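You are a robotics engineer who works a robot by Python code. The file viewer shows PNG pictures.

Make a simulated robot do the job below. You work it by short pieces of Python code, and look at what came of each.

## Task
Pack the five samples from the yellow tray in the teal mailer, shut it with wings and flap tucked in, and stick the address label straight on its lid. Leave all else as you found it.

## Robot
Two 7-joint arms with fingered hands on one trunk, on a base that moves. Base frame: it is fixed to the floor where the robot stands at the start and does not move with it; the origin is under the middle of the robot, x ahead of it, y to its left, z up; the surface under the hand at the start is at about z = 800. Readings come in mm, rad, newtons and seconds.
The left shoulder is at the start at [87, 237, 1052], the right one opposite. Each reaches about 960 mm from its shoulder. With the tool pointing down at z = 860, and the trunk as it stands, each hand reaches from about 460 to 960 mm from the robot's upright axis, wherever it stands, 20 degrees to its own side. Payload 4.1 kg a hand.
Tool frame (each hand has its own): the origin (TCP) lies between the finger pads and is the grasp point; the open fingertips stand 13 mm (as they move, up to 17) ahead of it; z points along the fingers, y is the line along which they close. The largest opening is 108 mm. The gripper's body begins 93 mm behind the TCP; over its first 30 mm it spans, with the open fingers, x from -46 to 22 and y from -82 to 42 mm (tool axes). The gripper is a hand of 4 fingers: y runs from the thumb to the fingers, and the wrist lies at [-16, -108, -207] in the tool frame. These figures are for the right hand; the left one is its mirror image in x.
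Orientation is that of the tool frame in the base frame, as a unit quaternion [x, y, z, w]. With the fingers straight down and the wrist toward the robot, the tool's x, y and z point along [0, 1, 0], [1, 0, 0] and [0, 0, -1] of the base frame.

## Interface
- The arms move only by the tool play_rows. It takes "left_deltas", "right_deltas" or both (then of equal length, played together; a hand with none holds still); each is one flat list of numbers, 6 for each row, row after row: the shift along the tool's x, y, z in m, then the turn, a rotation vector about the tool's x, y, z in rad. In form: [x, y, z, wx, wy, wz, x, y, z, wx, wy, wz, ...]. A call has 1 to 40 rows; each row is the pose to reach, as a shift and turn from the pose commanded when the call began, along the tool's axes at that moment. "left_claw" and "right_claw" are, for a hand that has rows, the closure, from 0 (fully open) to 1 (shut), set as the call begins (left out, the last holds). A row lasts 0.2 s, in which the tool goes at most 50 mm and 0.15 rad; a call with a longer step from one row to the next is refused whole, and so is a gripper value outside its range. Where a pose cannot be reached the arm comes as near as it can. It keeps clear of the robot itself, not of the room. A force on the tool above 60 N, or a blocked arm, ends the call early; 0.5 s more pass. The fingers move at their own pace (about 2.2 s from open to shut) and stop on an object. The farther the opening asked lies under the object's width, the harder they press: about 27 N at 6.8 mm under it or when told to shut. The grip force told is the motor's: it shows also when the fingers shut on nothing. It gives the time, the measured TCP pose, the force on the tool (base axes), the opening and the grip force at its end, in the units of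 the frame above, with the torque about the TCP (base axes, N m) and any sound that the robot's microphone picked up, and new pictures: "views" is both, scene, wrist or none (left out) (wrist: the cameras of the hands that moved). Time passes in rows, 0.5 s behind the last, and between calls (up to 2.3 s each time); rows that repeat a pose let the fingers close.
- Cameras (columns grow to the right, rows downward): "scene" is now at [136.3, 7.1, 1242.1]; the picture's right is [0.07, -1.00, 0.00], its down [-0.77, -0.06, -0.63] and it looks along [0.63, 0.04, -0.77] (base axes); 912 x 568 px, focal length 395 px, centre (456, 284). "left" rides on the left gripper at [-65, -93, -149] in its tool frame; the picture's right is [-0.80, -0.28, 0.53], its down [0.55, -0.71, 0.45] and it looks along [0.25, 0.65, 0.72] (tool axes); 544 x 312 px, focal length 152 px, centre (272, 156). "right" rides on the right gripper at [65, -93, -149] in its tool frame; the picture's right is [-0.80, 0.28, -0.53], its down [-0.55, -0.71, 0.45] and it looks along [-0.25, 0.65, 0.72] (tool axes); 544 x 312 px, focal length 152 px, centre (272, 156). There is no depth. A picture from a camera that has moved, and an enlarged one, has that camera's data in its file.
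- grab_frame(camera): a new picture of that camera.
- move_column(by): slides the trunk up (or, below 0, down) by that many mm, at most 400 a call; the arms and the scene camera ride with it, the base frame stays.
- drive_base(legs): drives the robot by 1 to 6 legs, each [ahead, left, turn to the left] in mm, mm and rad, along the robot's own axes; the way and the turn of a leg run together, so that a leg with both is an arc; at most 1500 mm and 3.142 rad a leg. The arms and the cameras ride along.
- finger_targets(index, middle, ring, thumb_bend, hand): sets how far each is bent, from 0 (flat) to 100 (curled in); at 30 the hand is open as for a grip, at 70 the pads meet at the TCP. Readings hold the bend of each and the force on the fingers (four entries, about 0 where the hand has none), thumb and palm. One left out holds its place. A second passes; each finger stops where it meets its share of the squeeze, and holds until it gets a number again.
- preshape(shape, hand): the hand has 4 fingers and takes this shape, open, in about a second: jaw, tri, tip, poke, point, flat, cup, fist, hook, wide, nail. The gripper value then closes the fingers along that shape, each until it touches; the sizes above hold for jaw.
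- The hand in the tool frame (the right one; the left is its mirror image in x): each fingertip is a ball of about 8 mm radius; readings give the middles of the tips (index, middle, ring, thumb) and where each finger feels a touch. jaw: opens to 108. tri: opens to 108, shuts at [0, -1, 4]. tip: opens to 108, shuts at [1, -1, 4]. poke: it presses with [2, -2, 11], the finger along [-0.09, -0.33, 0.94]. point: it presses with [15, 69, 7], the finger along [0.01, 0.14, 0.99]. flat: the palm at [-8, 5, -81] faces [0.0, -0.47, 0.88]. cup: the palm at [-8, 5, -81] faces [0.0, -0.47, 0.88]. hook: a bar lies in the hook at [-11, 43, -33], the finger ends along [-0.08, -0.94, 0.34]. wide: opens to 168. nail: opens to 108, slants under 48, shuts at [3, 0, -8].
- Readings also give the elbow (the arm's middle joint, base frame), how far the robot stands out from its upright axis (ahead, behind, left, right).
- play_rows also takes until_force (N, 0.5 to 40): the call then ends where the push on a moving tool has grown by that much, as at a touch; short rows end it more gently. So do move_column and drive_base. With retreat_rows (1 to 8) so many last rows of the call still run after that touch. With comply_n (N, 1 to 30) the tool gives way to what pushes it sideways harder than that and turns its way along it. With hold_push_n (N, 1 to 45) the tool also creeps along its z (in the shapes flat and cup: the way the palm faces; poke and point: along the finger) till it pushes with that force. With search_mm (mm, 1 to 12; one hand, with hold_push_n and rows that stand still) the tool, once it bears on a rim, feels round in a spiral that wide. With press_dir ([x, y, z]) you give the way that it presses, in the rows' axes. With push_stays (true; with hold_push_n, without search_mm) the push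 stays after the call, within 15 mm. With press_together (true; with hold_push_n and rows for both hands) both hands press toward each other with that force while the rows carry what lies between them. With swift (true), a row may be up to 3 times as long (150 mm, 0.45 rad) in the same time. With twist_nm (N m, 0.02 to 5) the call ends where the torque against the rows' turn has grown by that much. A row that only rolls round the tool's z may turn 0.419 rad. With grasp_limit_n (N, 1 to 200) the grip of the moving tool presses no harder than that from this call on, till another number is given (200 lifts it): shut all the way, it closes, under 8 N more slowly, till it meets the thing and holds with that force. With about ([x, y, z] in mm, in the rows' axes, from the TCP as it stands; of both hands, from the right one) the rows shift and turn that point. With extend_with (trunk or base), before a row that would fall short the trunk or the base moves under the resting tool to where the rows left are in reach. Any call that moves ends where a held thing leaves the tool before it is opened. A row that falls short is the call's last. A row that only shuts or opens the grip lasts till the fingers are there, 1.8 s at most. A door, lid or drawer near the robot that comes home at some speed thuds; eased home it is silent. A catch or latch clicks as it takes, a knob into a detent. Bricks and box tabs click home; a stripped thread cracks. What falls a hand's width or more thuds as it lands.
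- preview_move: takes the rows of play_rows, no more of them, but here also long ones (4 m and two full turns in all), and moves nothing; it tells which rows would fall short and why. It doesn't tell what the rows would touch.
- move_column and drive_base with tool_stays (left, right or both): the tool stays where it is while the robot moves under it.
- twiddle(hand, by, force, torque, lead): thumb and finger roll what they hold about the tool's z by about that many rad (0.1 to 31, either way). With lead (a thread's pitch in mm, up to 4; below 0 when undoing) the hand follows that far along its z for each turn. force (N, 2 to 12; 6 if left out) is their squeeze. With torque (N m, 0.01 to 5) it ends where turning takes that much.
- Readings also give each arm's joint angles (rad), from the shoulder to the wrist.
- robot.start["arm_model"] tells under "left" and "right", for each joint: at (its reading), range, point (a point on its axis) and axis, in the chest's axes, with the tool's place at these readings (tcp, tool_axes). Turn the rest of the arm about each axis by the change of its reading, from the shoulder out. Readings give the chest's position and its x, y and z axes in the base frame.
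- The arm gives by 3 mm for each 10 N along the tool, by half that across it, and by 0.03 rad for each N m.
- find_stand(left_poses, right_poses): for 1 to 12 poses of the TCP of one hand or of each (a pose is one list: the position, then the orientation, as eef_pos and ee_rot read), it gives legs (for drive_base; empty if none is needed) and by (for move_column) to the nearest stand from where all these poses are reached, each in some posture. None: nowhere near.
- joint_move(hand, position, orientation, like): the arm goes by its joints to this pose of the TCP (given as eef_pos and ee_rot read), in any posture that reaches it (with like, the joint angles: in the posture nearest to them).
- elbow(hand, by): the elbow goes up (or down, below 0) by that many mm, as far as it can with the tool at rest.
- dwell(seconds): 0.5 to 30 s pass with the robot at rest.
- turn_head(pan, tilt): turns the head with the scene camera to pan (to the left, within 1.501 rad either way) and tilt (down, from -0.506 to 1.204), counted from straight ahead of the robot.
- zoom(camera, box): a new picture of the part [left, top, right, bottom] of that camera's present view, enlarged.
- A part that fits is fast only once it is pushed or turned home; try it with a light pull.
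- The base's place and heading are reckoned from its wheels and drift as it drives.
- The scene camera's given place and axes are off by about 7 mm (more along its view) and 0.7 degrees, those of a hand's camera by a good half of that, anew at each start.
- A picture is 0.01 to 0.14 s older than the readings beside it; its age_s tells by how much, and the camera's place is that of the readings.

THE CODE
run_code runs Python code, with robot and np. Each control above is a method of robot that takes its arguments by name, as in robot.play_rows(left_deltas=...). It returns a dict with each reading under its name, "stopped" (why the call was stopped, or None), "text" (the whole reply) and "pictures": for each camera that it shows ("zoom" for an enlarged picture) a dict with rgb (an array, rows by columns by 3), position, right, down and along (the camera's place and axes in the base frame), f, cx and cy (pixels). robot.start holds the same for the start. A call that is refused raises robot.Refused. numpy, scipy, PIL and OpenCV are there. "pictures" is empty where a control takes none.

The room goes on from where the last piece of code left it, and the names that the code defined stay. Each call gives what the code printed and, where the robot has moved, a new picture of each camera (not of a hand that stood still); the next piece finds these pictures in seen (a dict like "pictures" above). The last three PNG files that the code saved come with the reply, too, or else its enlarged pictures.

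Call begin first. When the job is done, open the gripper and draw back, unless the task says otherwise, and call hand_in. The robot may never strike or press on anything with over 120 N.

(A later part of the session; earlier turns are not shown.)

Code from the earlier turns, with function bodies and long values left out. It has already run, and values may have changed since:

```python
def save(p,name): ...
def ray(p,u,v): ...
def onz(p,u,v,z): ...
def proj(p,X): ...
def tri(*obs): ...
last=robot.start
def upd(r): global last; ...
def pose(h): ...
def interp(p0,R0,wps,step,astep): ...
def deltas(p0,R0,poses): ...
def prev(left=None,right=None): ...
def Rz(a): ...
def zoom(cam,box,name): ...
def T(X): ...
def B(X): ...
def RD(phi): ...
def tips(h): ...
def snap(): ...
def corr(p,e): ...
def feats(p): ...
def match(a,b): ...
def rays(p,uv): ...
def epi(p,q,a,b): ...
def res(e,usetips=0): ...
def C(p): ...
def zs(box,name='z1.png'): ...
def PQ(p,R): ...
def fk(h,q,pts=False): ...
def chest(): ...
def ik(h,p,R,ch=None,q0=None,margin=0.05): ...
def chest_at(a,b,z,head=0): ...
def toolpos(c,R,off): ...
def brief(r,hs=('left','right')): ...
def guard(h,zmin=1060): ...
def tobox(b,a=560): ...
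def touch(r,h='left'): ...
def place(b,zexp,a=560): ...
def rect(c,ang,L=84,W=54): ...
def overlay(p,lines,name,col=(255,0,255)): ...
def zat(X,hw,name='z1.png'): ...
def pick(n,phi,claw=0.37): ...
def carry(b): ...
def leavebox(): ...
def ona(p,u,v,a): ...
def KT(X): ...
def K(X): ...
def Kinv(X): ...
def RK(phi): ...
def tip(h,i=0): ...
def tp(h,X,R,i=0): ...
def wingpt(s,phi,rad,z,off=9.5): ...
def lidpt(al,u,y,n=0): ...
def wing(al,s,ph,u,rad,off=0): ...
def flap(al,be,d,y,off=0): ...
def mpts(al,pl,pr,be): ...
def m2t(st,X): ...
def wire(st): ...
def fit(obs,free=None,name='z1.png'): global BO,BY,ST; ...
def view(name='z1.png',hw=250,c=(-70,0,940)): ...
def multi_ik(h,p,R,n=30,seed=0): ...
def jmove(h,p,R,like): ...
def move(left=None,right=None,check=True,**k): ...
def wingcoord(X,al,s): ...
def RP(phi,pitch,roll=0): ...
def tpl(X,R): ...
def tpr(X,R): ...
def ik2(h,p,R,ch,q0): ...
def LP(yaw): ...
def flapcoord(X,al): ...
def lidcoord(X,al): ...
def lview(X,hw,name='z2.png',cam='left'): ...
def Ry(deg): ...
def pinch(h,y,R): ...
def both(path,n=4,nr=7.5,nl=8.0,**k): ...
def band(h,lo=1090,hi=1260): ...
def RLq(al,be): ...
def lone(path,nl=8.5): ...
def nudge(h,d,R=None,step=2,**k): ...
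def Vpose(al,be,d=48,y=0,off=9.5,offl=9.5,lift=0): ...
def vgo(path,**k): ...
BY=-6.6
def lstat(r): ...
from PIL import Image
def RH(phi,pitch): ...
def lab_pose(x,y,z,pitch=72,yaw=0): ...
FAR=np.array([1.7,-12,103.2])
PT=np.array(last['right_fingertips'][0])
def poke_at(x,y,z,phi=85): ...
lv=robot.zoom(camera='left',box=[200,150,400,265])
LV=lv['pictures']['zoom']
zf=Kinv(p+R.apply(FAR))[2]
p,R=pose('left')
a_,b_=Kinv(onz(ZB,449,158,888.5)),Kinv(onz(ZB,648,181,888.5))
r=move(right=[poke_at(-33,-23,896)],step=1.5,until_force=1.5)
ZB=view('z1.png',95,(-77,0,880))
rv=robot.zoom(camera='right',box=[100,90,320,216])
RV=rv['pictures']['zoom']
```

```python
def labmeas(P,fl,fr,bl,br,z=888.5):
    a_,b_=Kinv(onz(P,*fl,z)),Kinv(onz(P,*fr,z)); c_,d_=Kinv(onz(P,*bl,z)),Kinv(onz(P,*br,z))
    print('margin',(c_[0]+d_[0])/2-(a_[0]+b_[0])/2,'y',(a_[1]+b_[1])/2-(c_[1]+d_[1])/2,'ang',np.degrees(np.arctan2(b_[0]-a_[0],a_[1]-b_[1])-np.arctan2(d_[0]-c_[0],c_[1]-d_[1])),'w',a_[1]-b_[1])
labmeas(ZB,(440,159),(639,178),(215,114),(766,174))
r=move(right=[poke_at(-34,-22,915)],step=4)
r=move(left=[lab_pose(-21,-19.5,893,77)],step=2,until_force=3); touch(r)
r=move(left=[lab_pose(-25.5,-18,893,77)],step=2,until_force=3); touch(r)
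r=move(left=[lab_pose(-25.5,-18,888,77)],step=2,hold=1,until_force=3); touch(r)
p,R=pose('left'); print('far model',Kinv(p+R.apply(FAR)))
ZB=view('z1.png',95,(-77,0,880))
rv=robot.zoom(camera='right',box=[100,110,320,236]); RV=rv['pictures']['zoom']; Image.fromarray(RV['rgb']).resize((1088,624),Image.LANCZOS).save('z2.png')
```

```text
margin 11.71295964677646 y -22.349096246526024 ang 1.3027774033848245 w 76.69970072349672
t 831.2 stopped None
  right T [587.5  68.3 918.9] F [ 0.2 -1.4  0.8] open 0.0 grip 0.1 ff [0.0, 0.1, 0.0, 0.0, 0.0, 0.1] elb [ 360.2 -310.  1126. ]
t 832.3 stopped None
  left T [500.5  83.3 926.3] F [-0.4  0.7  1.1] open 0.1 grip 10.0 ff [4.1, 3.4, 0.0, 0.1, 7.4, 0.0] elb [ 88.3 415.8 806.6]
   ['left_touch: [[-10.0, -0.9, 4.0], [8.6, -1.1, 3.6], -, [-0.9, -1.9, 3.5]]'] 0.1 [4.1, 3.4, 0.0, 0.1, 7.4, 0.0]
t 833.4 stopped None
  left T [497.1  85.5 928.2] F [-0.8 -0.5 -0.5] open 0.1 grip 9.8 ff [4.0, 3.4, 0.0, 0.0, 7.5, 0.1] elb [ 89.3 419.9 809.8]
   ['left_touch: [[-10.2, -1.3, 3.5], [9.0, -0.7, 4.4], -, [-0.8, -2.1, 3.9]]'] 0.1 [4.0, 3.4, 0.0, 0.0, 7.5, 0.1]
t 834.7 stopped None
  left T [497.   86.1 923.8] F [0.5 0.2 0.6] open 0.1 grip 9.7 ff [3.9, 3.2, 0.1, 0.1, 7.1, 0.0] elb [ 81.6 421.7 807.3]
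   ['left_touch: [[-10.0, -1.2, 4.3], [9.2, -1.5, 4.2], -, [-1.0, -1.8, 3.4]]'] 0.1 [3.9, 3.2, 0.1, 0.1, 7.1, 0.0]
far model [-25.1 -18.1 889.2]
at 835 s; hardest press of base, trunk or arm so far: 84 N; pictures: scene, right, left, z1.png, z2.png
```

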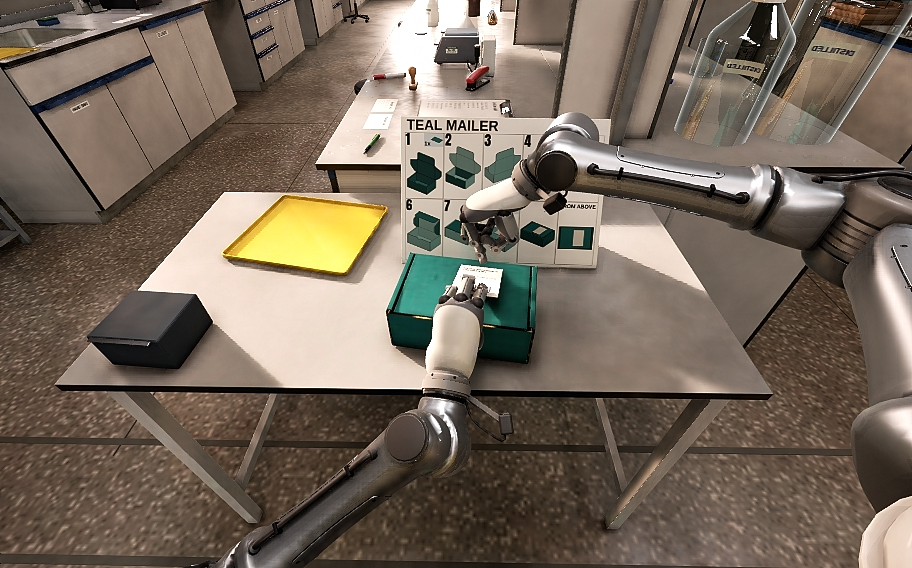

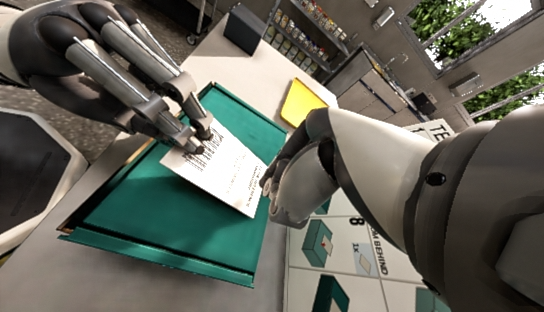

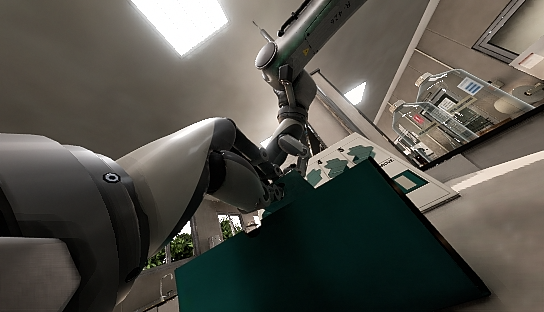

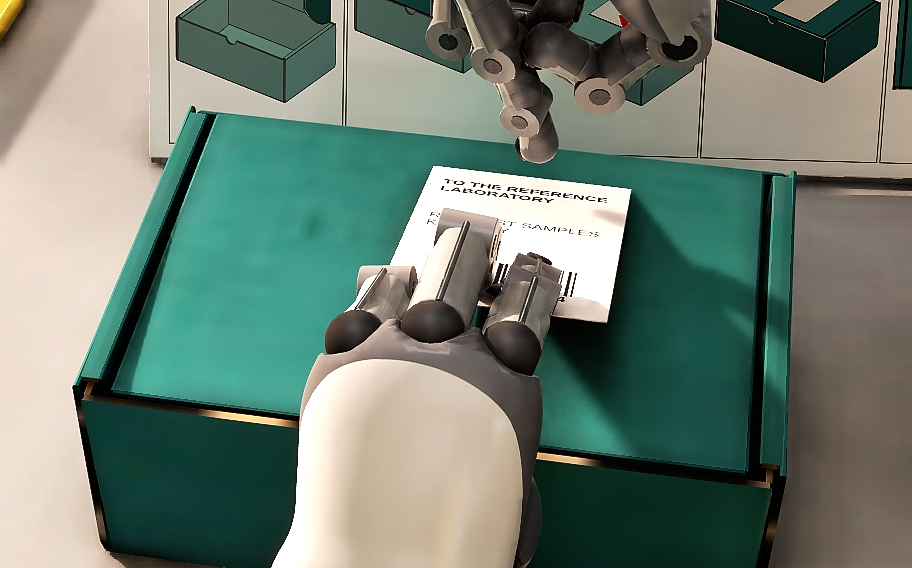

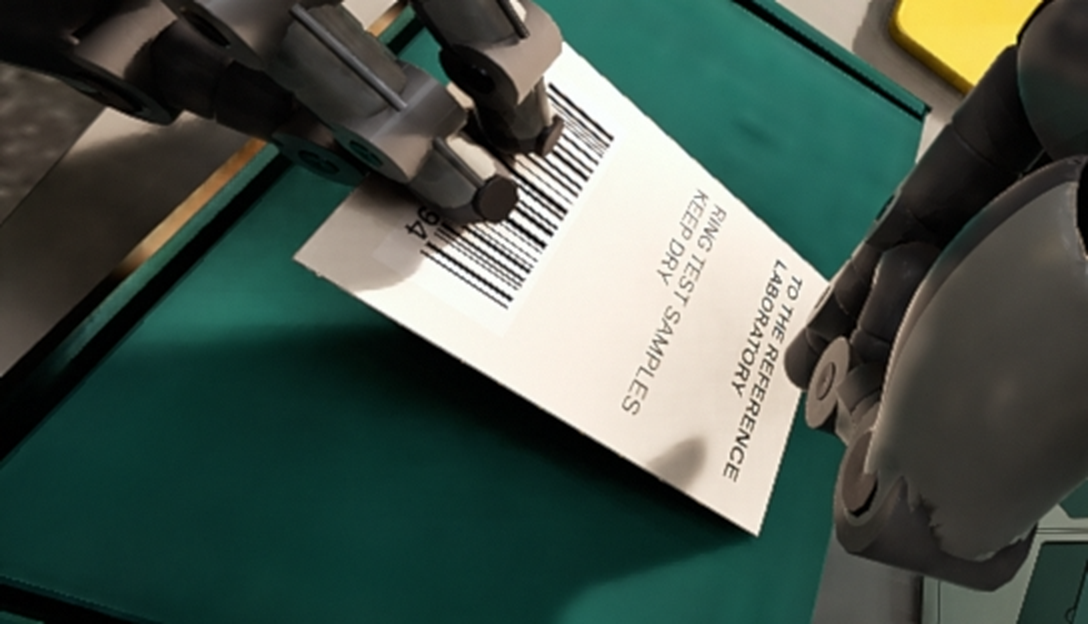

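```python
labmeas(ZB,(433,166),(631,188),(216,113),(764,172))
r=move(right=[poke_at(-35,-21,897)],step=2,until_force=1.5); print(tip('right',0))
r=upd(robot.play_rows(right_deltas=[0]*6*8,hold_push_n=2,press_dir=[0,0,1],push_stays=True)); brief(r); touch(r,'right'); touch(r,'left'); print(tip('right',0))
ZB=view('z1.png',95,(-77,0,880))
rv=robot.zoom(camera='right',box=[100,110,320,236]); RV=rv['pictures']['zoom']; Image.fromarray(RV['rgb']).resize((1088,624),Image.LANCZOS).save('z2.png')
```

```text
margin 18.174747361800044 y -20.450391690663444 ang -0.12618876243140767 w 76.53082746985903
t 837.1 stopped stopped in row 9 (right hand): the force on the tool changed by as much as was asked; the commanded pose now lies on the row's line, as far along as the tool got
  right T [586.3  70.3 906.4] F [-0.  -0.2  2.1] open 0.0 grip 0.0 ff [1.3, 0.0, 0.0, 0.0, 0.0, 0.1] elb [ 360.3 -314.8 1119.7]
[-34.3 -19.6 903.1]
t 839.2 stopped None
  left T [496.8  86.2 923.9] F [-0.9 -0.5  0. ] open 0.1 grip 10.3 ff [4.2, 3.4, 0.0, 0.0, 7.7, 0.1] elb [ 83.3 420.4 807.8]
  right T [585.3  70.8 907.6] F [ 0.9 -1.1  0.7] open 0.0 grip 0.1 ff [1.7, 0.0, 0.0, 0.0, 0.0, 0.0] elb [ 360.3 -314.8 1119.7]
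   ['right_touch: [[5.3, 4.8, 12.8], -, -, -]'] 0.0 [1.7, 0.0, 0.0, 0.0, 0.0, 0.0]
   ['left_touch: [[-10.1, -1.8, 4.6], [8.8, -1.0, 4.2], -, [-1.6, -2.7, 4.1]]'] 0.1 [4.2, 3.4, 0.0, 0.0, 7.7, 0.1]
[-35.  -18.8 904.5]
at 839 s; hardest press of base, trunk or arm so far: 84 N; pictures: scene, right, z1.png, z2.png
```

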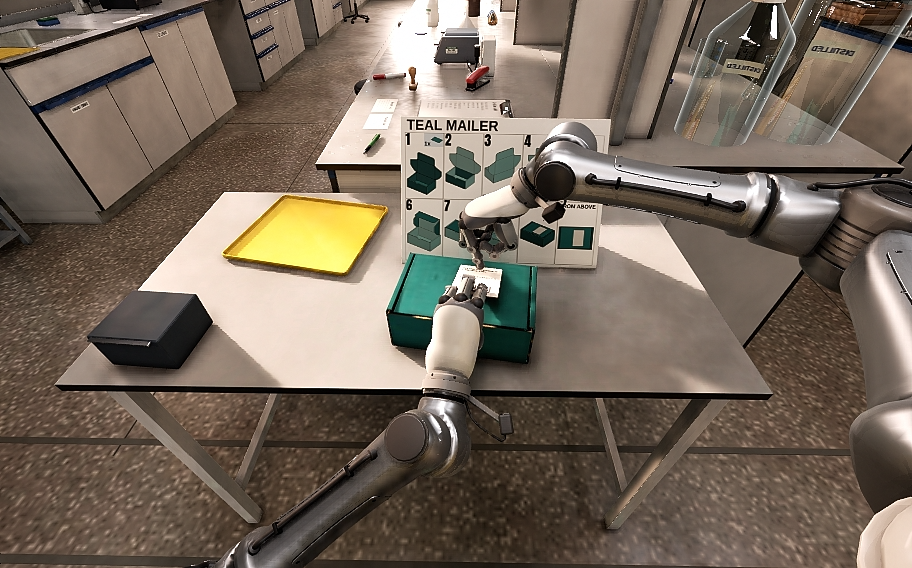

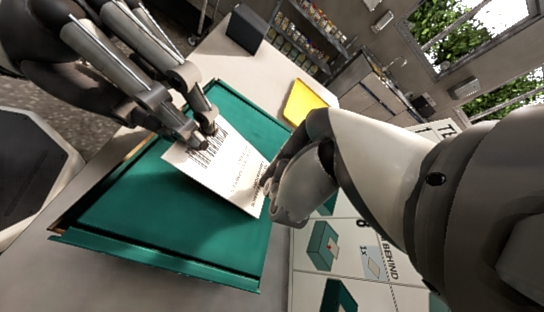

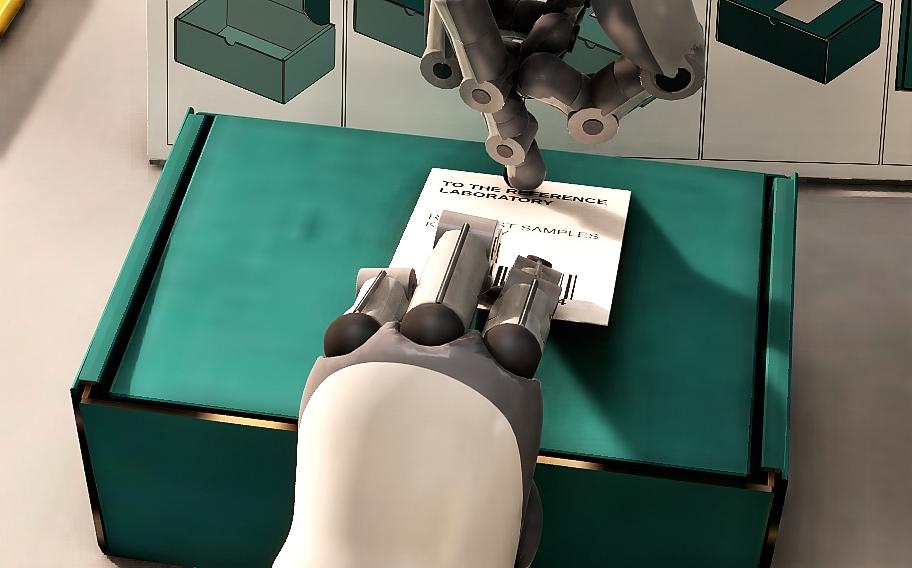

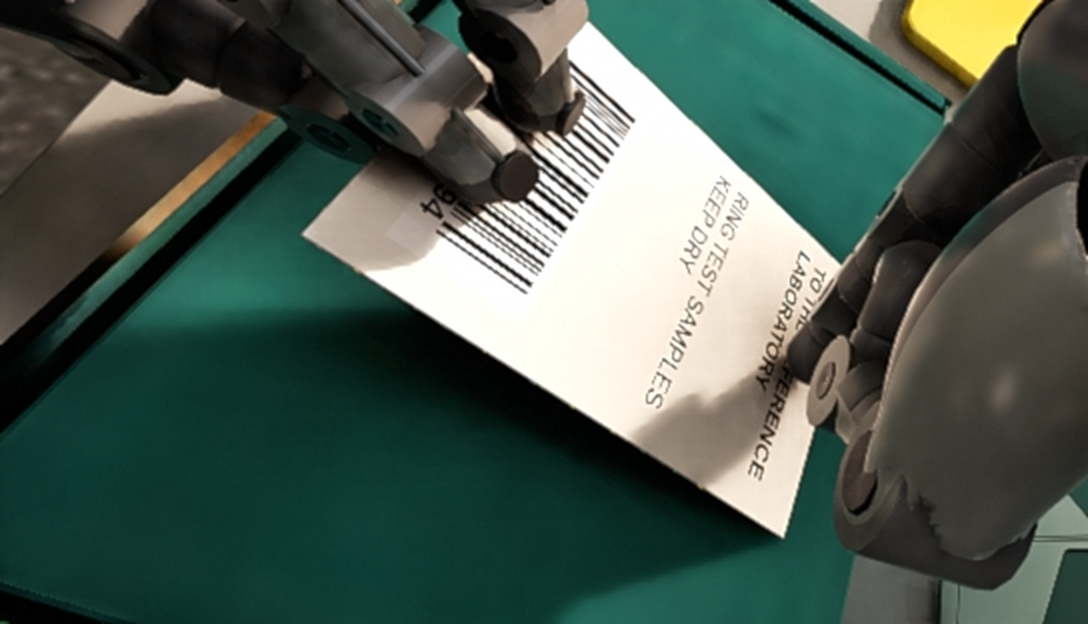

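```python
r=upd(robot.finger_targets(index=58,middle=58,hand='left')); brief(r); touch(r,'left'); touch(r,'right'); print(r['left_fingertips'],r['left_bend'])
ZB=view('z1.png',95,(-77,0,880))
rv=robot.zoom(camera='right',box=[100,110,320,236]); RV=rv['pictures']['zoom']; Image.fromarray(RV['rgb']).resize((1088,624),Image.LANCZOS).save('z2.png')
```

```text
t 840.5 stopped None
  left T [497.   86.2 923.9] F [-0.1 -0.5  0.1] open 5.8 grip 0.0 ff [0.0, 0.0, 0.0, 0.0, 0.2, 0.0] elb [ 82.1 418.1 808.9]
  right T [586.   71.3 908.5] F [-0.5 -0.5  0. ] open 0.0 grip 0.1 ff [0.6, 0.0, 0.0, 0.0, 0.0, 0.1] elb [ 360.3 -314.8 1119.7]
   [] 5.8 [0.0, 0.0, 0.0, 0.0, 0.2, 0.0]
   ['right_touch: [[5.5, 4.4, 11.4], -, -, -]'] 0.0 [0.6, 0.0, 0.0, 0.0, 0.0, 0.1]
[[-9.9, 10.3, 7.3], [9.6, 14.6, 4.4], [28.4, -4.6, -71.2], [-0.8, -8.0, 2.8]] [62.0, 64.0, 100.0, 71.0]
at 840 s; hardest press of base, trunk or arm so far: 84 N; pictures: scene, left, z1.png, z2.png
```

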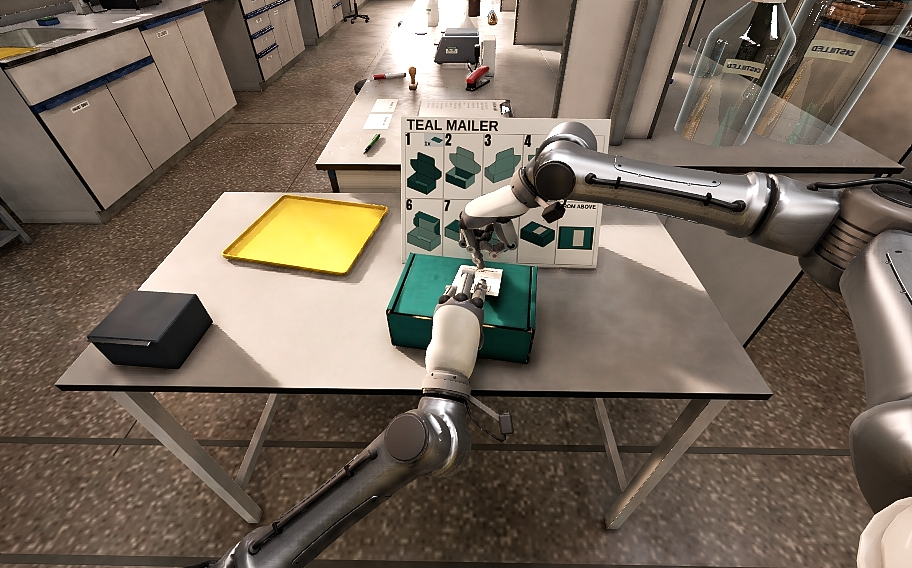

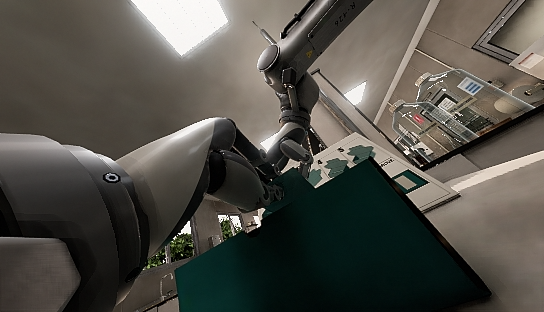

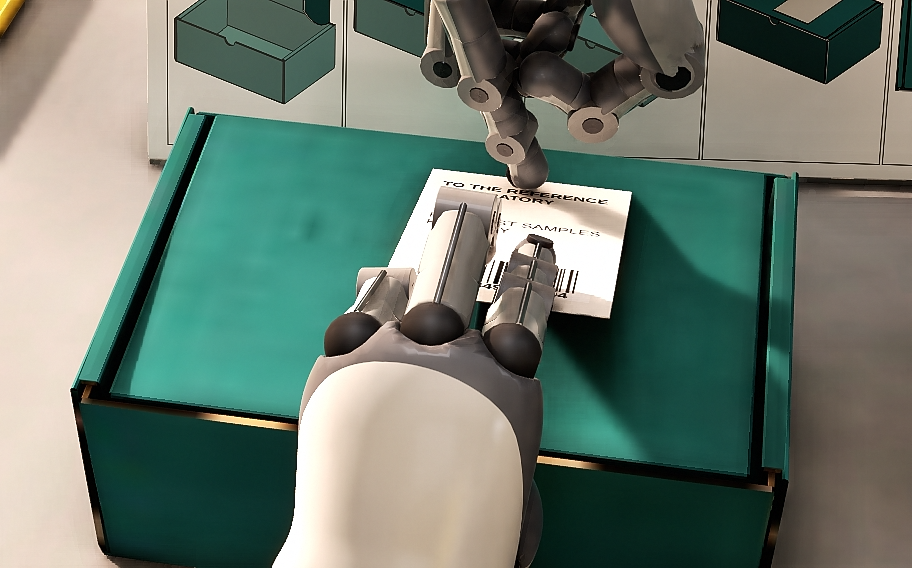

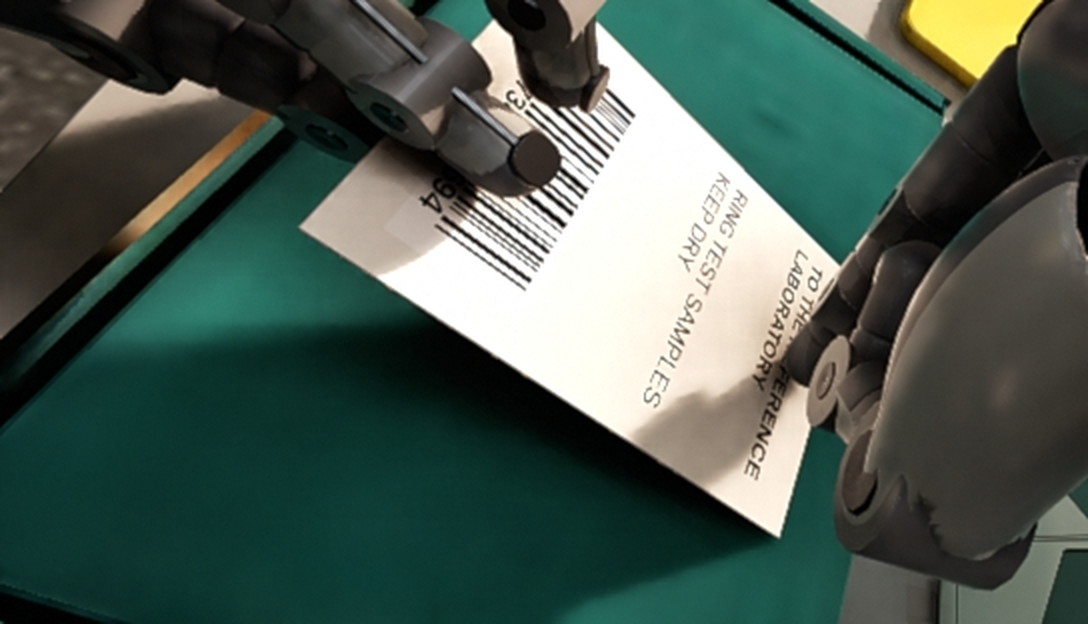

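```python
r=upd(robot.finger_targets(index=42,middle=42,hand='left')); print(r['left_fingertips'],r['left_bend'])
r=upd(robot.play_rows(right_deltas=[0]*6*6,hold_push_n=3,press_dir=[0,0,1],push_stays=True)); touch(r,'right'); print(tip('right',0))
TT=np.array(last['left_fingertips'][3]); t0=tip('left',3); print('thumb',t0)
def thumb_at(c,pitch): R=RH(BY,pitch); return K(c)-R.apply(TT),R
r=move(left=[thumb_at(t0+np.array([-2,0,-3]),68),thumb_at(t0+np.array([-5,0,-11]),61)],step=2,astep=0.03,until_force=3); brief(r,['right']); print(tip('left',3),tip('right',0),r['left_joint angles'])
ZB=view('z1.png',95,(-77,0,880))
rv=robot.zoom(camera='right',box=[100,110,320,236]); RV=rv['pictures']['zoom']; Image.fromarray(RV['rgb']).resize((1088,624),Image.LANCZOS).save('z2.png')
```

```text
[[-7.6, 22.5, 7.0], [9.9, 33.4, 4.7], [28.4, -4.6, -71.2], [-0.8, -8.0, 2.8]] [56.0, 51.0, 100.0, 71.0]
   ['right_touch: [[5.8, 1.7, 11.1], -, -, -]'] 0.0 [5.2, 0.0, 0.0, 0.0, 0.0, 0.1]
[-35.6 -21.2 903.6]
thumb [-122.4  -20.5  915.4]
t 846.2 stopped None
  left T [493.7  87.1 912.5] F [ 0.8 -0.2  0.3] open 39.0 grip 0.1 ff [0.1, 0.1, 0.0, 0.0, 0.0, 0.0] elb [117.1 435.3 829. ]
t 846.2 stopped None
  right T [586.2  71.8 904.5] F [0.6 1.  1.2] open 0.0 grip 0.0 ff [1.0, 0.0, 0.0, 0.0, 0.0, 0.1] elb [ 361.7 -310.1 1117.6]
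[-127.9  -20.   904.1] [-35.7 -19.5 901.7] [0.553, 0.194, -0.937, 2.054, 2.426, 0.979, -2.114]
at 846 s; hardest press of base, trunk or arm so far: 84 N; pictures: scene, left, z1.png, z2.png
```

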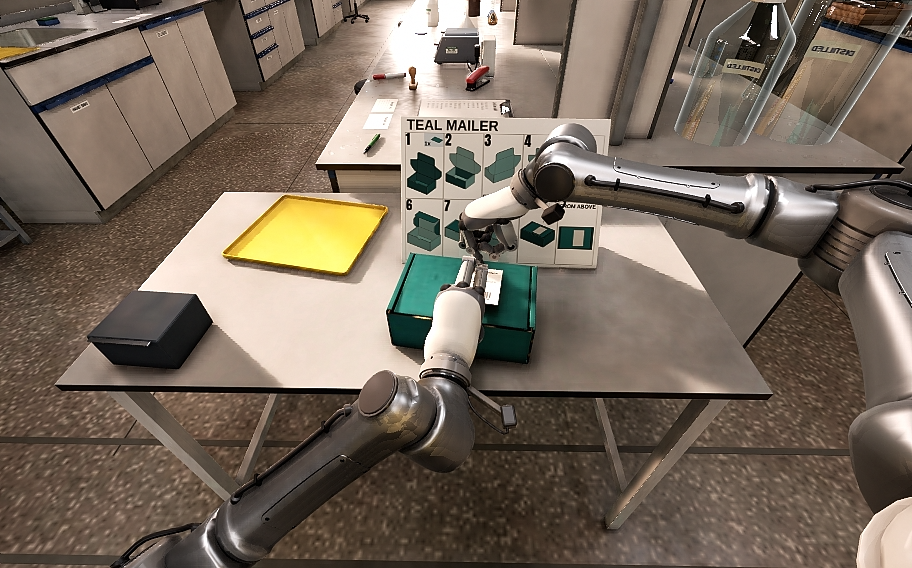

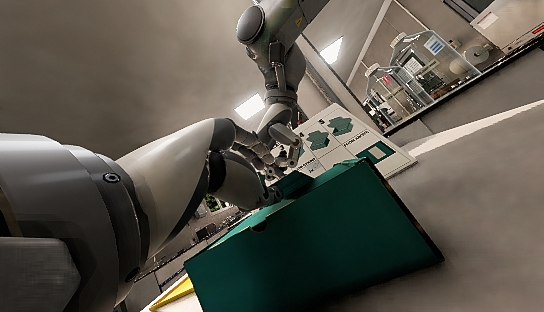

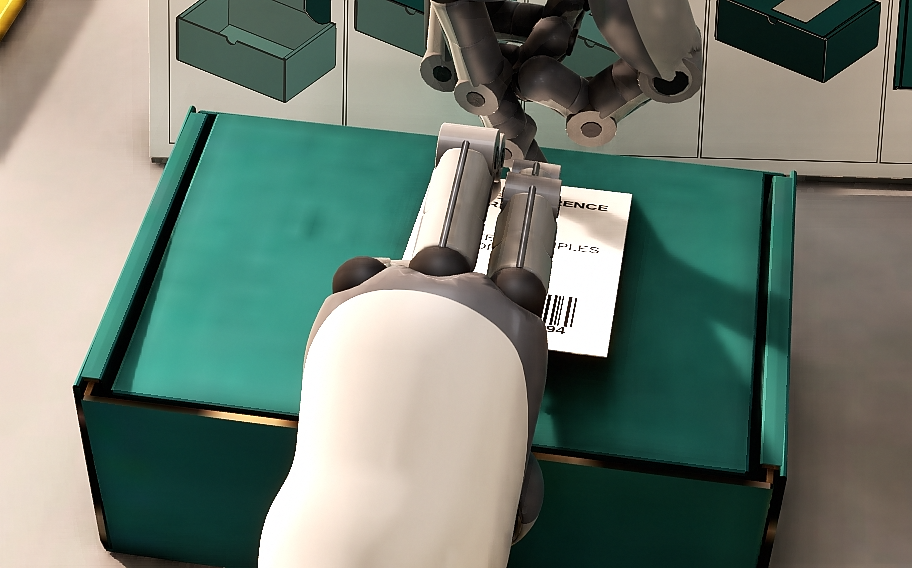

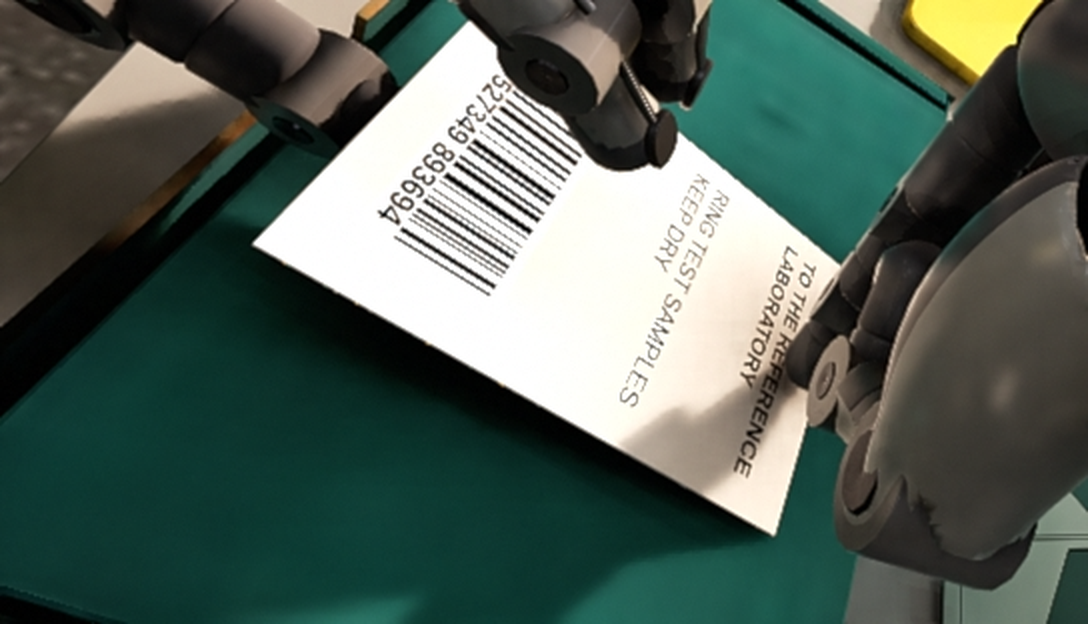

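```python
r=move(left=[thumb_at(t0+np.array([-14,0,-13]),61),thumb_at(t0+np.array([-32,0,-13]),61)],step=2,until_force=3); brief(r,['right']); print(tip('left',3),tip('right',0))
r=move(left=[thumb_at(t0+np.array([-75,0,5]),64)],step=10); 
ZB=view('z1.png',95,(-77,0,880))
rv=robot.zoom(camera='right',box=[100,110,320,236]); RV=rv['pictures']['zoom']; Image.fromarray(RV['rgb']).resize((1088,624),Image.LANCZOS).save('z2.png')
```

```text
t 849.5 stopped None
  left T [467.5  90.2 911.3] F [-0.1  0.4  0.6] open 38.4 grip 0.1 ff [0.0, 0.1, 0.1, 0.0, 0.0, 0.0] elb [ 97.6 444.5 823.7]
t 849.5 stopped None
  right T [586.9  71.7 902.7] F [0.8 0.1 2.6] open 0.0 grip 0.1 ff [2.9, 0.0, 0.1, 0.0, 0.1, 0.0] elb [ 362.2 -311.4 1117.6]
[-154.2  -21.2  902.9] [-33.5 -16.2 897.9]
t 850.9 stopped None
  left T [425.   99.8 929.2] F [-0.7  0.8  0. ] open 38.4 grip 0.0 ff [0.1, 0.0, 0.0, 0.0, 0.0, 0.1] elb [ 70.4 452.5 810.5]
at 851 s; hardest press of base, trunk or arm so far: 84 N; pictures: scene, right, left, z1.png, z2.png
```

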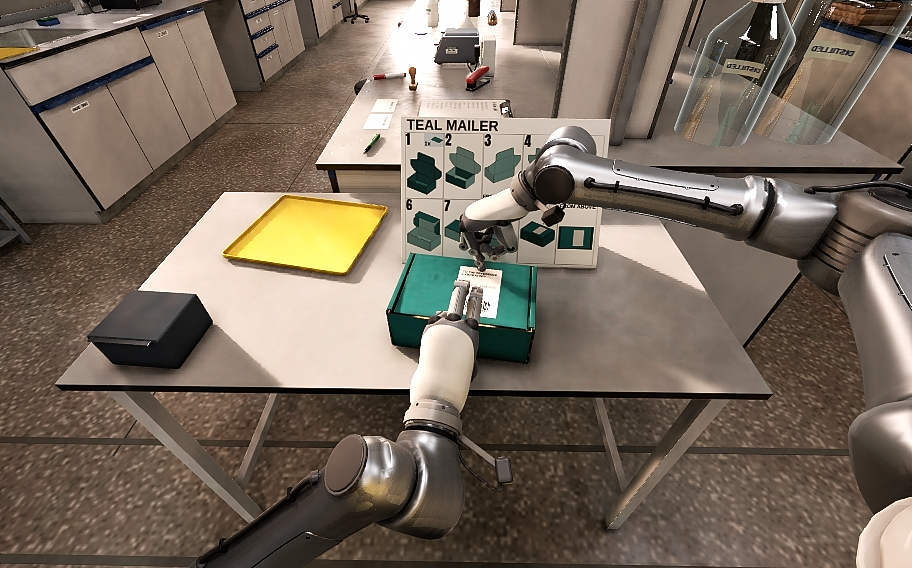

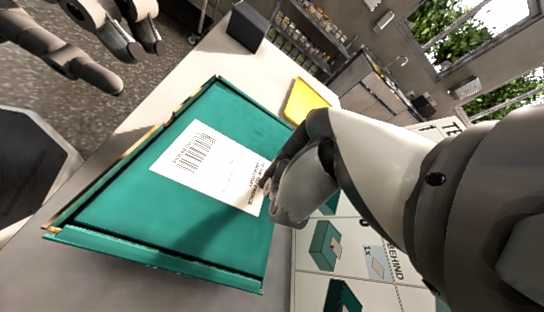

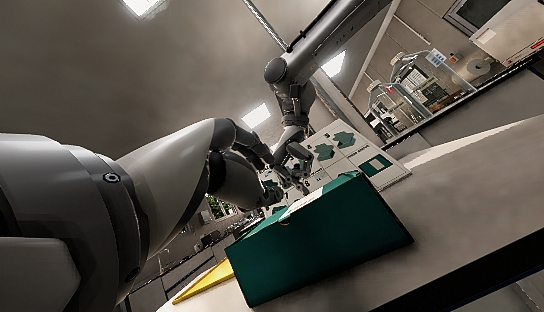

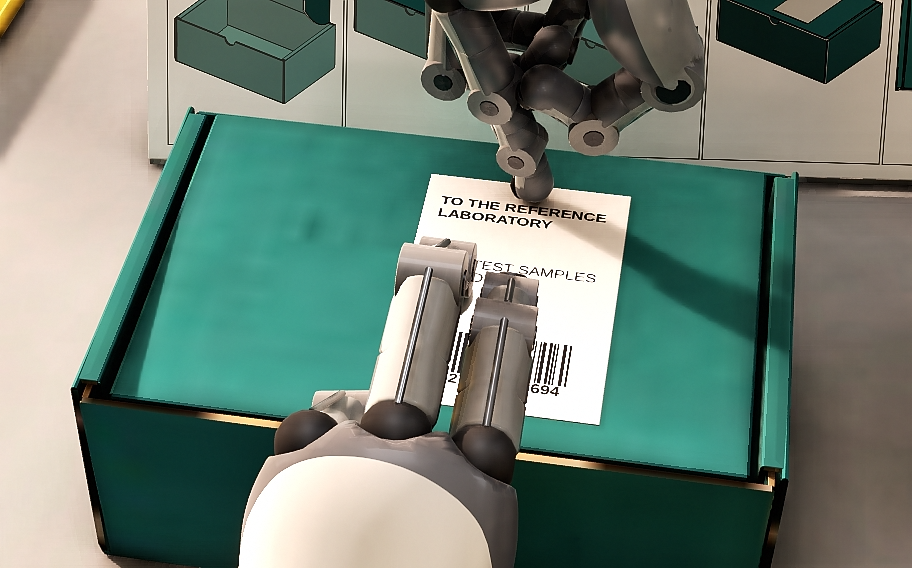

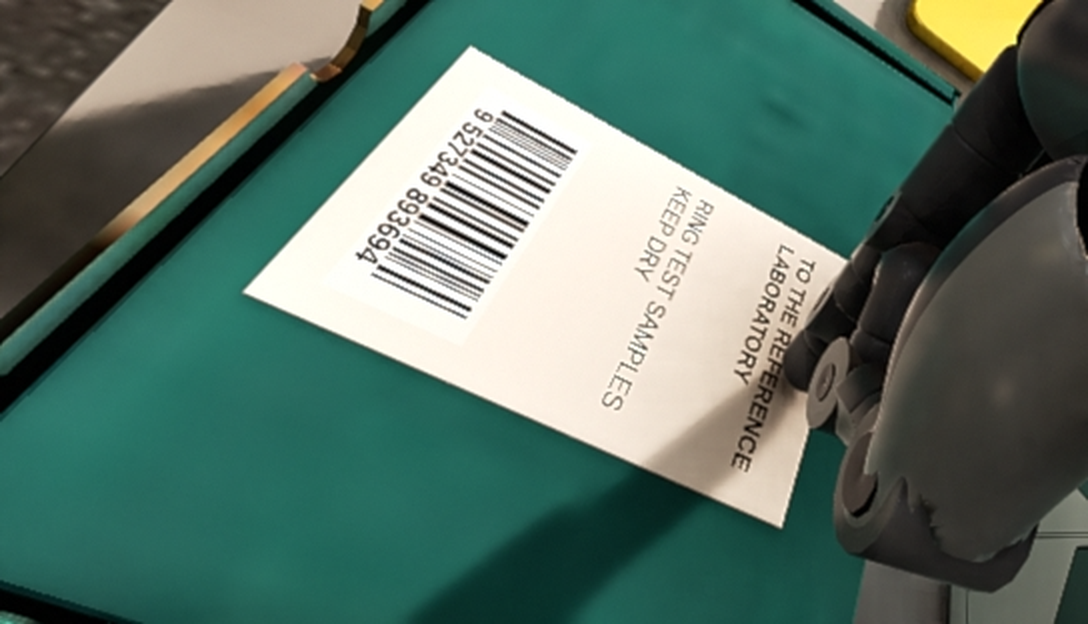

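```python
labmeas(ZB,(431,174),(631,196),(215,114),(766,174))
r=move(left=[(B((400,200,980)),RH(-14,70)),(B((380,340,1010)),RH(-14,76))],step=25); print(r['left_joint angles'])
r=upd(robot.play_rows(right_deltas=[0]*6*8,hold_push_n=7,press_dir=[0,0,1])); touch(r,'right'); print(tip('right',0),r['right_mean force'],r['right_fingertips'][0]); brief(r,['right'])
def press(x,y,F=7,n=7):
    global PT
    c=tip('right',0); p,R=pose('right')
    move(right=[(p+np.array([0,0,10]),R)],step=5,quiet=True)
    PT=np.array(last['right_fingertips'][0])
    move(right=[poke_at(x,y,907)],step=15,hold=1,quiet=True)
    r=move(right=[poke_at(x,y,890)],step=2,until_force=3,quiet=True)
    r=upd(robot.play_rows(right_deltas=[0]*6*n,hold_push_n=F,press_dir=[0,0,1]))
    print((x,y),'tip',tip('right',0),'F',r['right_mean force'],'ff',r['right_finger forces'][0],'elb',r['right_elbow'][2],r['stopped'],[l for l in r['text'].split('\n') if 'sound' in l or 'heard' in l])
    return r
r=press(-80,-20)
ZB=view('z1.png',95,(-77,0,880))
```

```text
margin 22.007159150715907 y -20.257800011430444 ang 0.11854332850396199 w 76.58157749060089
t 853.6 stopped None
  left T [ 379.   340.3 1010. ] F [0.3 0.6 0.2] open 38.5 grip 0.0 ff [0.0, 0.0, 0.1, 0.1, 0.0, 0.1] elb [-99.  615.1 863.7]
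[0.101, 0.761, -0.333, 2.51, 2.656, 0.428, -1.962]
   ['right_touch: [[5.3, 4.4, 12.3], -, -, -]'] 0.0 [7.3, 0.1, 0.0, 0.0, 0.1, 0.1]
[-33.2 -17.4 897.7] [-0.2, -0.54, 6.69] [1.4, 1.3, 3.5]
t 855.5 stopped None
  right T [587.   71.9 901.2] F [-0.1 -0.6  8.1] open 0.0 grip 0.1 ff [7.3, 0.1, 0.0, 0.0, 0.1, 0.1] elb [ 360.7 -312.2 1115.3]
(-80, -20) tip [-80.7 -21.3 896.8] F [0.03, 0.48, 6.68] ff 8.2 elb 1111.8 None []
at 862 s; hardest press of base, trunk or arm so far: 84 N; pictures: scene, right, left, z1.png
```

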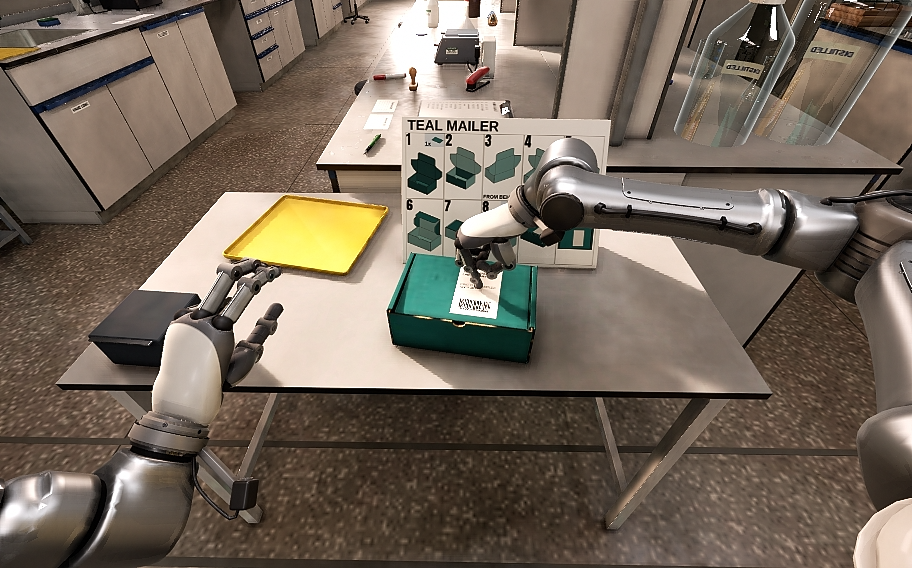

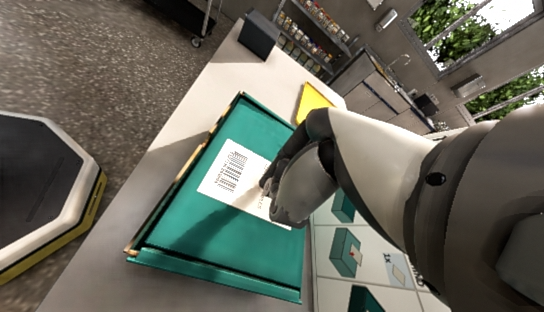

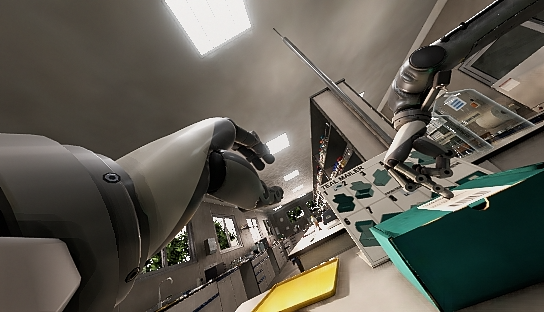

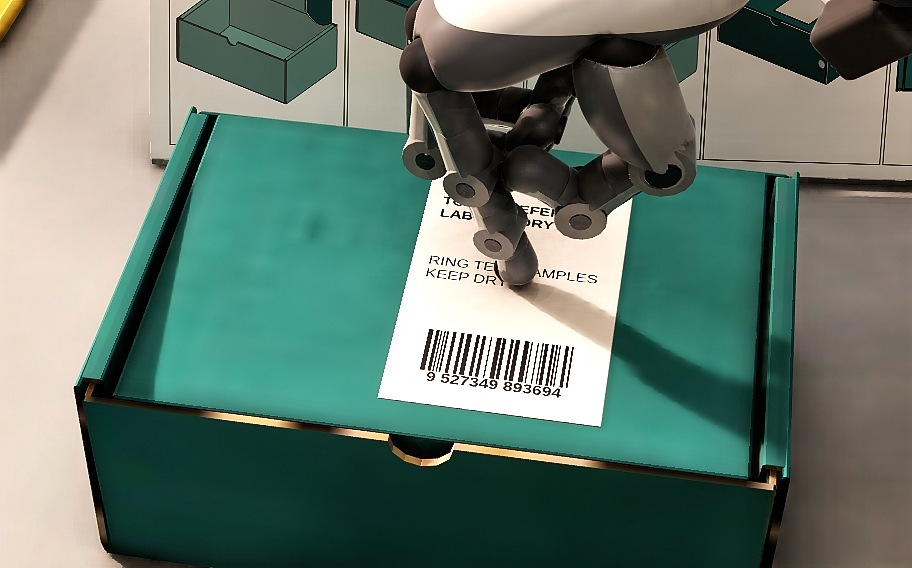

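```python
for xy in [(-126,-20),(-126,7),(-80,7),(-36,7),(-36,-47),(-80,-47),(-126,-47)]:
    r=press(*xy,F=8,n=7)
    if last['right_elbow'][2]<1040:
        p,R=pose('right'); move(right=[(p+np.array([0,0,25]),R)],step=8,quiet=True); band('right',1080,1200)
p,R=pose('right'); r=move(right=[(p+np.array([0,0,20]),R),poke_at(-90,-130,960)],step=15)
ZB=view('z1.png',95,(-77,0,880))
```

```text
(-126, -20) tip [-126.2  -21.9  893.7] F [-0.46, 0.9, 6.82] ff 7.2 elb 1108.5 None []
(-126, 7) tip [-126.5    7.   895.1] F [0.89, -0.42, 7.42] ff 8.4 elb 1100.5 None []
(-80, 7) tip [-79.6   4.3 895.9] F [0.11, 0.33, 7.06] ff 7.2 elb 1101.6 None []
(-36, 7) tip [-36.9   6.3 899.5] F [-0.2, 0.07, 7.51] ff 8.8 elb 1101.9 None []
(-36, -47) tip [-37.4 -50.6 897.4] F [-0.77, 0.01, 7.42] ff 8.1 elb 1111.0 None []
(-80, -47) tip [-80.7 -49.6 896.3] F [0.41, 0.61, 6.88] ff 10.0 elb 1108.9 None []
(-126, -47) tip [-125.   -45.9  893.9] F [1.02, 0.76, 7.02] ff 9.7 elb 1103.9 None []
t 908.0 stopped None
  right T [513.9 -31.1 957.9] F [ 0.8 -0.5 -0.4] open 0.0 grip 0.1 ff [0.1, 0.0, 0.1, 0.1, 0.0, 0.0] elb [ 278.3 -398.9 1164.8]
at 908 s; hardest press of base, trunk or arm so far: 84 N; pictures: scene, right, z1.png
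```

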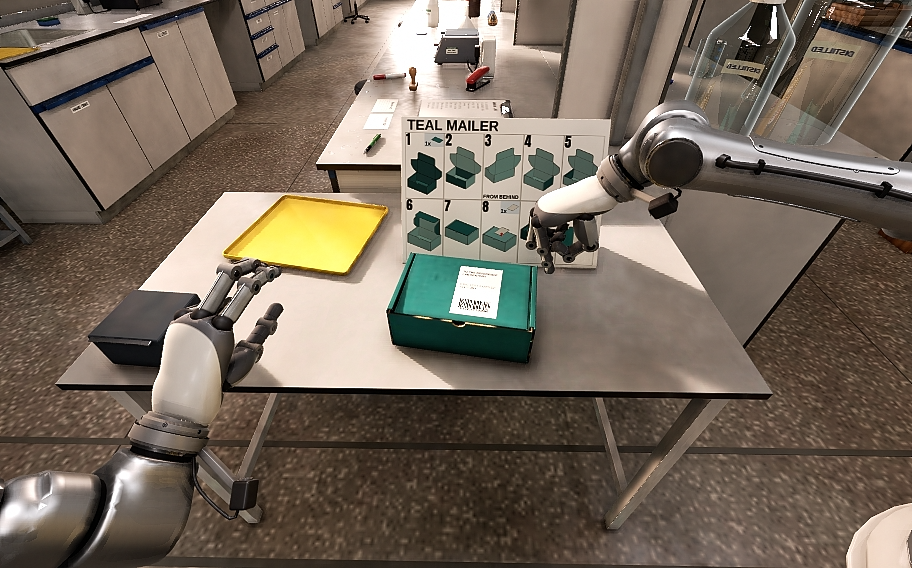

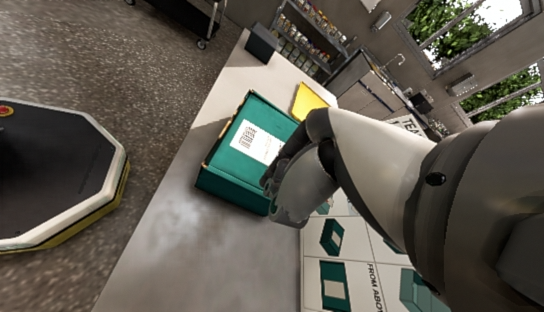

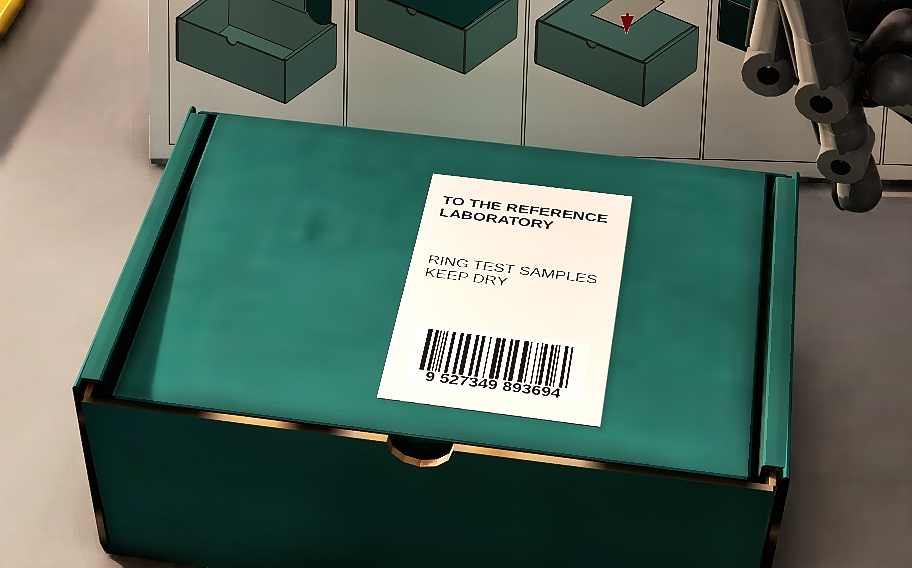

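```python
P4=[Kinv(onz(ZB,*uv,888.5)) for uv in [(433,174),(632,196),(601,426),(377,398)]]; print(P4)
L4=[Kinv(onz(ZB,*uv,888.5)) for uv in [(218,114),(767,173),(747,477),(115,395)]]; print(L4)
move(right=[poke_at(-80,-20,930)],step=20,quiet=True)
r=press(-80,-20,F=7,n=5)
p,R=pose('right'); dv=B((4,-12,0))
rows=[]
for s in np.linspace(0,1,9)[1:]: rows+=list(R.inv().apply(dv*s)/1000)+[0,0,0]
r=upd(robot.play_rows(right_deltas=[float(x) for x in rows],hold_push_n=7,press_dir=[0,0,1])); brief(r,['right']); print(tip('right',0))
ZB=view('z1.png',95,(-77,0,880))
```

```text
[array([-25.2,  17.5, 888.5]), array([-25.6, -58.7, 888.5]), array([-145. ,  -57.8,  888.5]), array([-144.7,   17.9,  888.5])]
[array([ -2.6, 107.6, 888.5]), array([  -3.5, -108.7,  888.5]), array([-159.5, -106.5,  888.5]), array([-157.9,  105.4,  888.5])]
(-80, -20) tip [-81.8 -22.2 895.6] F [1.2, 0.79, 5.97] ff 5.8 elb 1097.2 None []
t 917.0 stopped None
  right T [543.4  67.2 900.8] F [-1.6  2.7  8.4] open 0.0 grip 0.1 ff [8.1, 0.1, 0.0, 0.0, 0.0, 0.0] elb [ 340.  -334.4 1101.5]
[-76.3 -26.5 896.5]
at 917 s; hardest press of base, trunk or arm so far: 84 N; pictures: scene, right, z1.png
```

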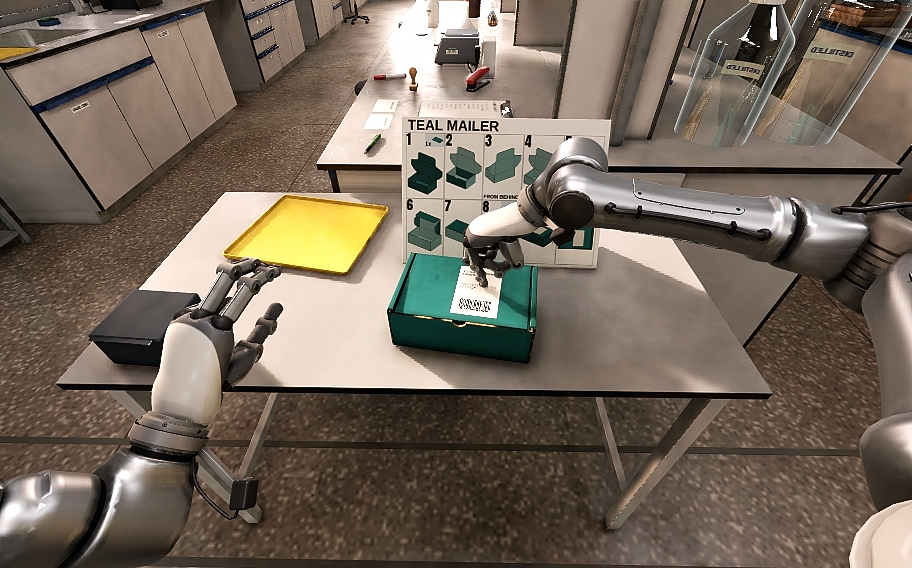

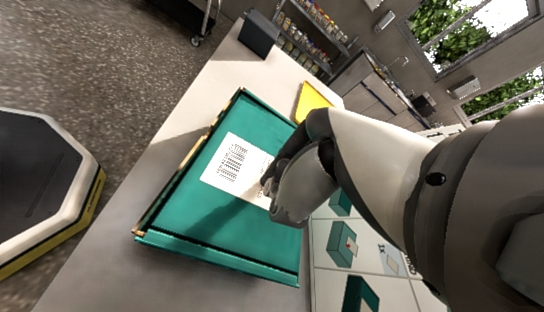

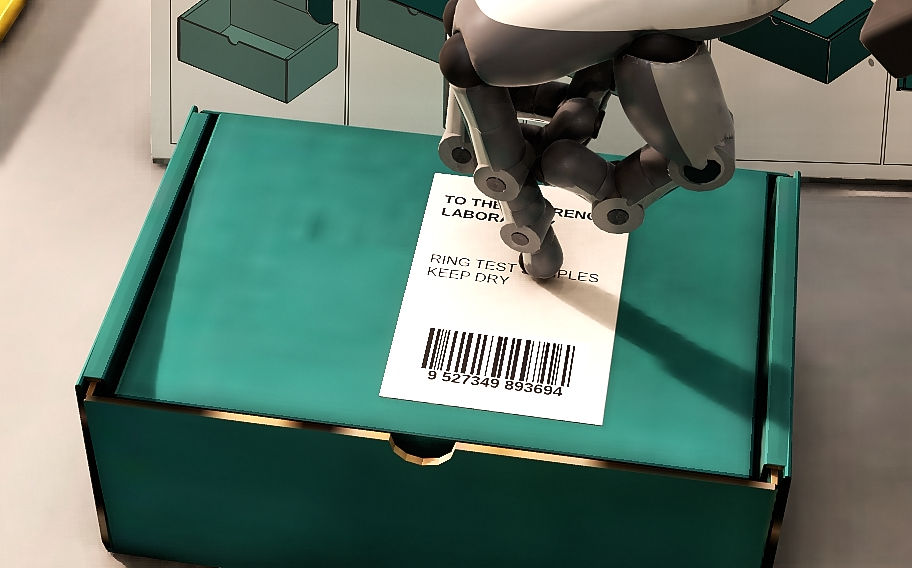

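```python
def stroke(x0,y0,x1,y1,F=7,n=24):
    press(x0,y0,F=F,n=3)
    p,R=pose('right'); dv=K((x1,y1,0))-K((x0,y0,0))
    rows=[]
    for s in np.linspace(0,1,n+1)[1:]: rows+=list(R.inv().apply(dv*s)/1000)+[0,0,0]
    r=upd(robot.play_rows(right_deltas=[float(x) for x in rows],hold_push_n=F,press_dir=[0,0,1])); brief(r,['right']); print(tip('right',0))
stroke(-130,-20,-34,-20)
ZB=view('z1.png',95,(-77,0,880))
```

```text
(-130, -20) tip [-129.4  -18.7  894.2] F [0.76, -0.25, 5.33] ff 7.7 elb 1093.4 None []
t 927.8 stopped None
  right T [585.3  72.3 896.7] F [-3.4 -0.3  7.6] open 0.0 grip 0.1 ff [8.0, 0.0, 0.0, 0.0, 0.0, 0.0] elb [ 357.4 -308.5 1097.3]
[-38.8 -28.4 898.7]
at 928 s; hardest press of base, trunk or arm so far: 84 N; pictures: scene, right, z1.png
```

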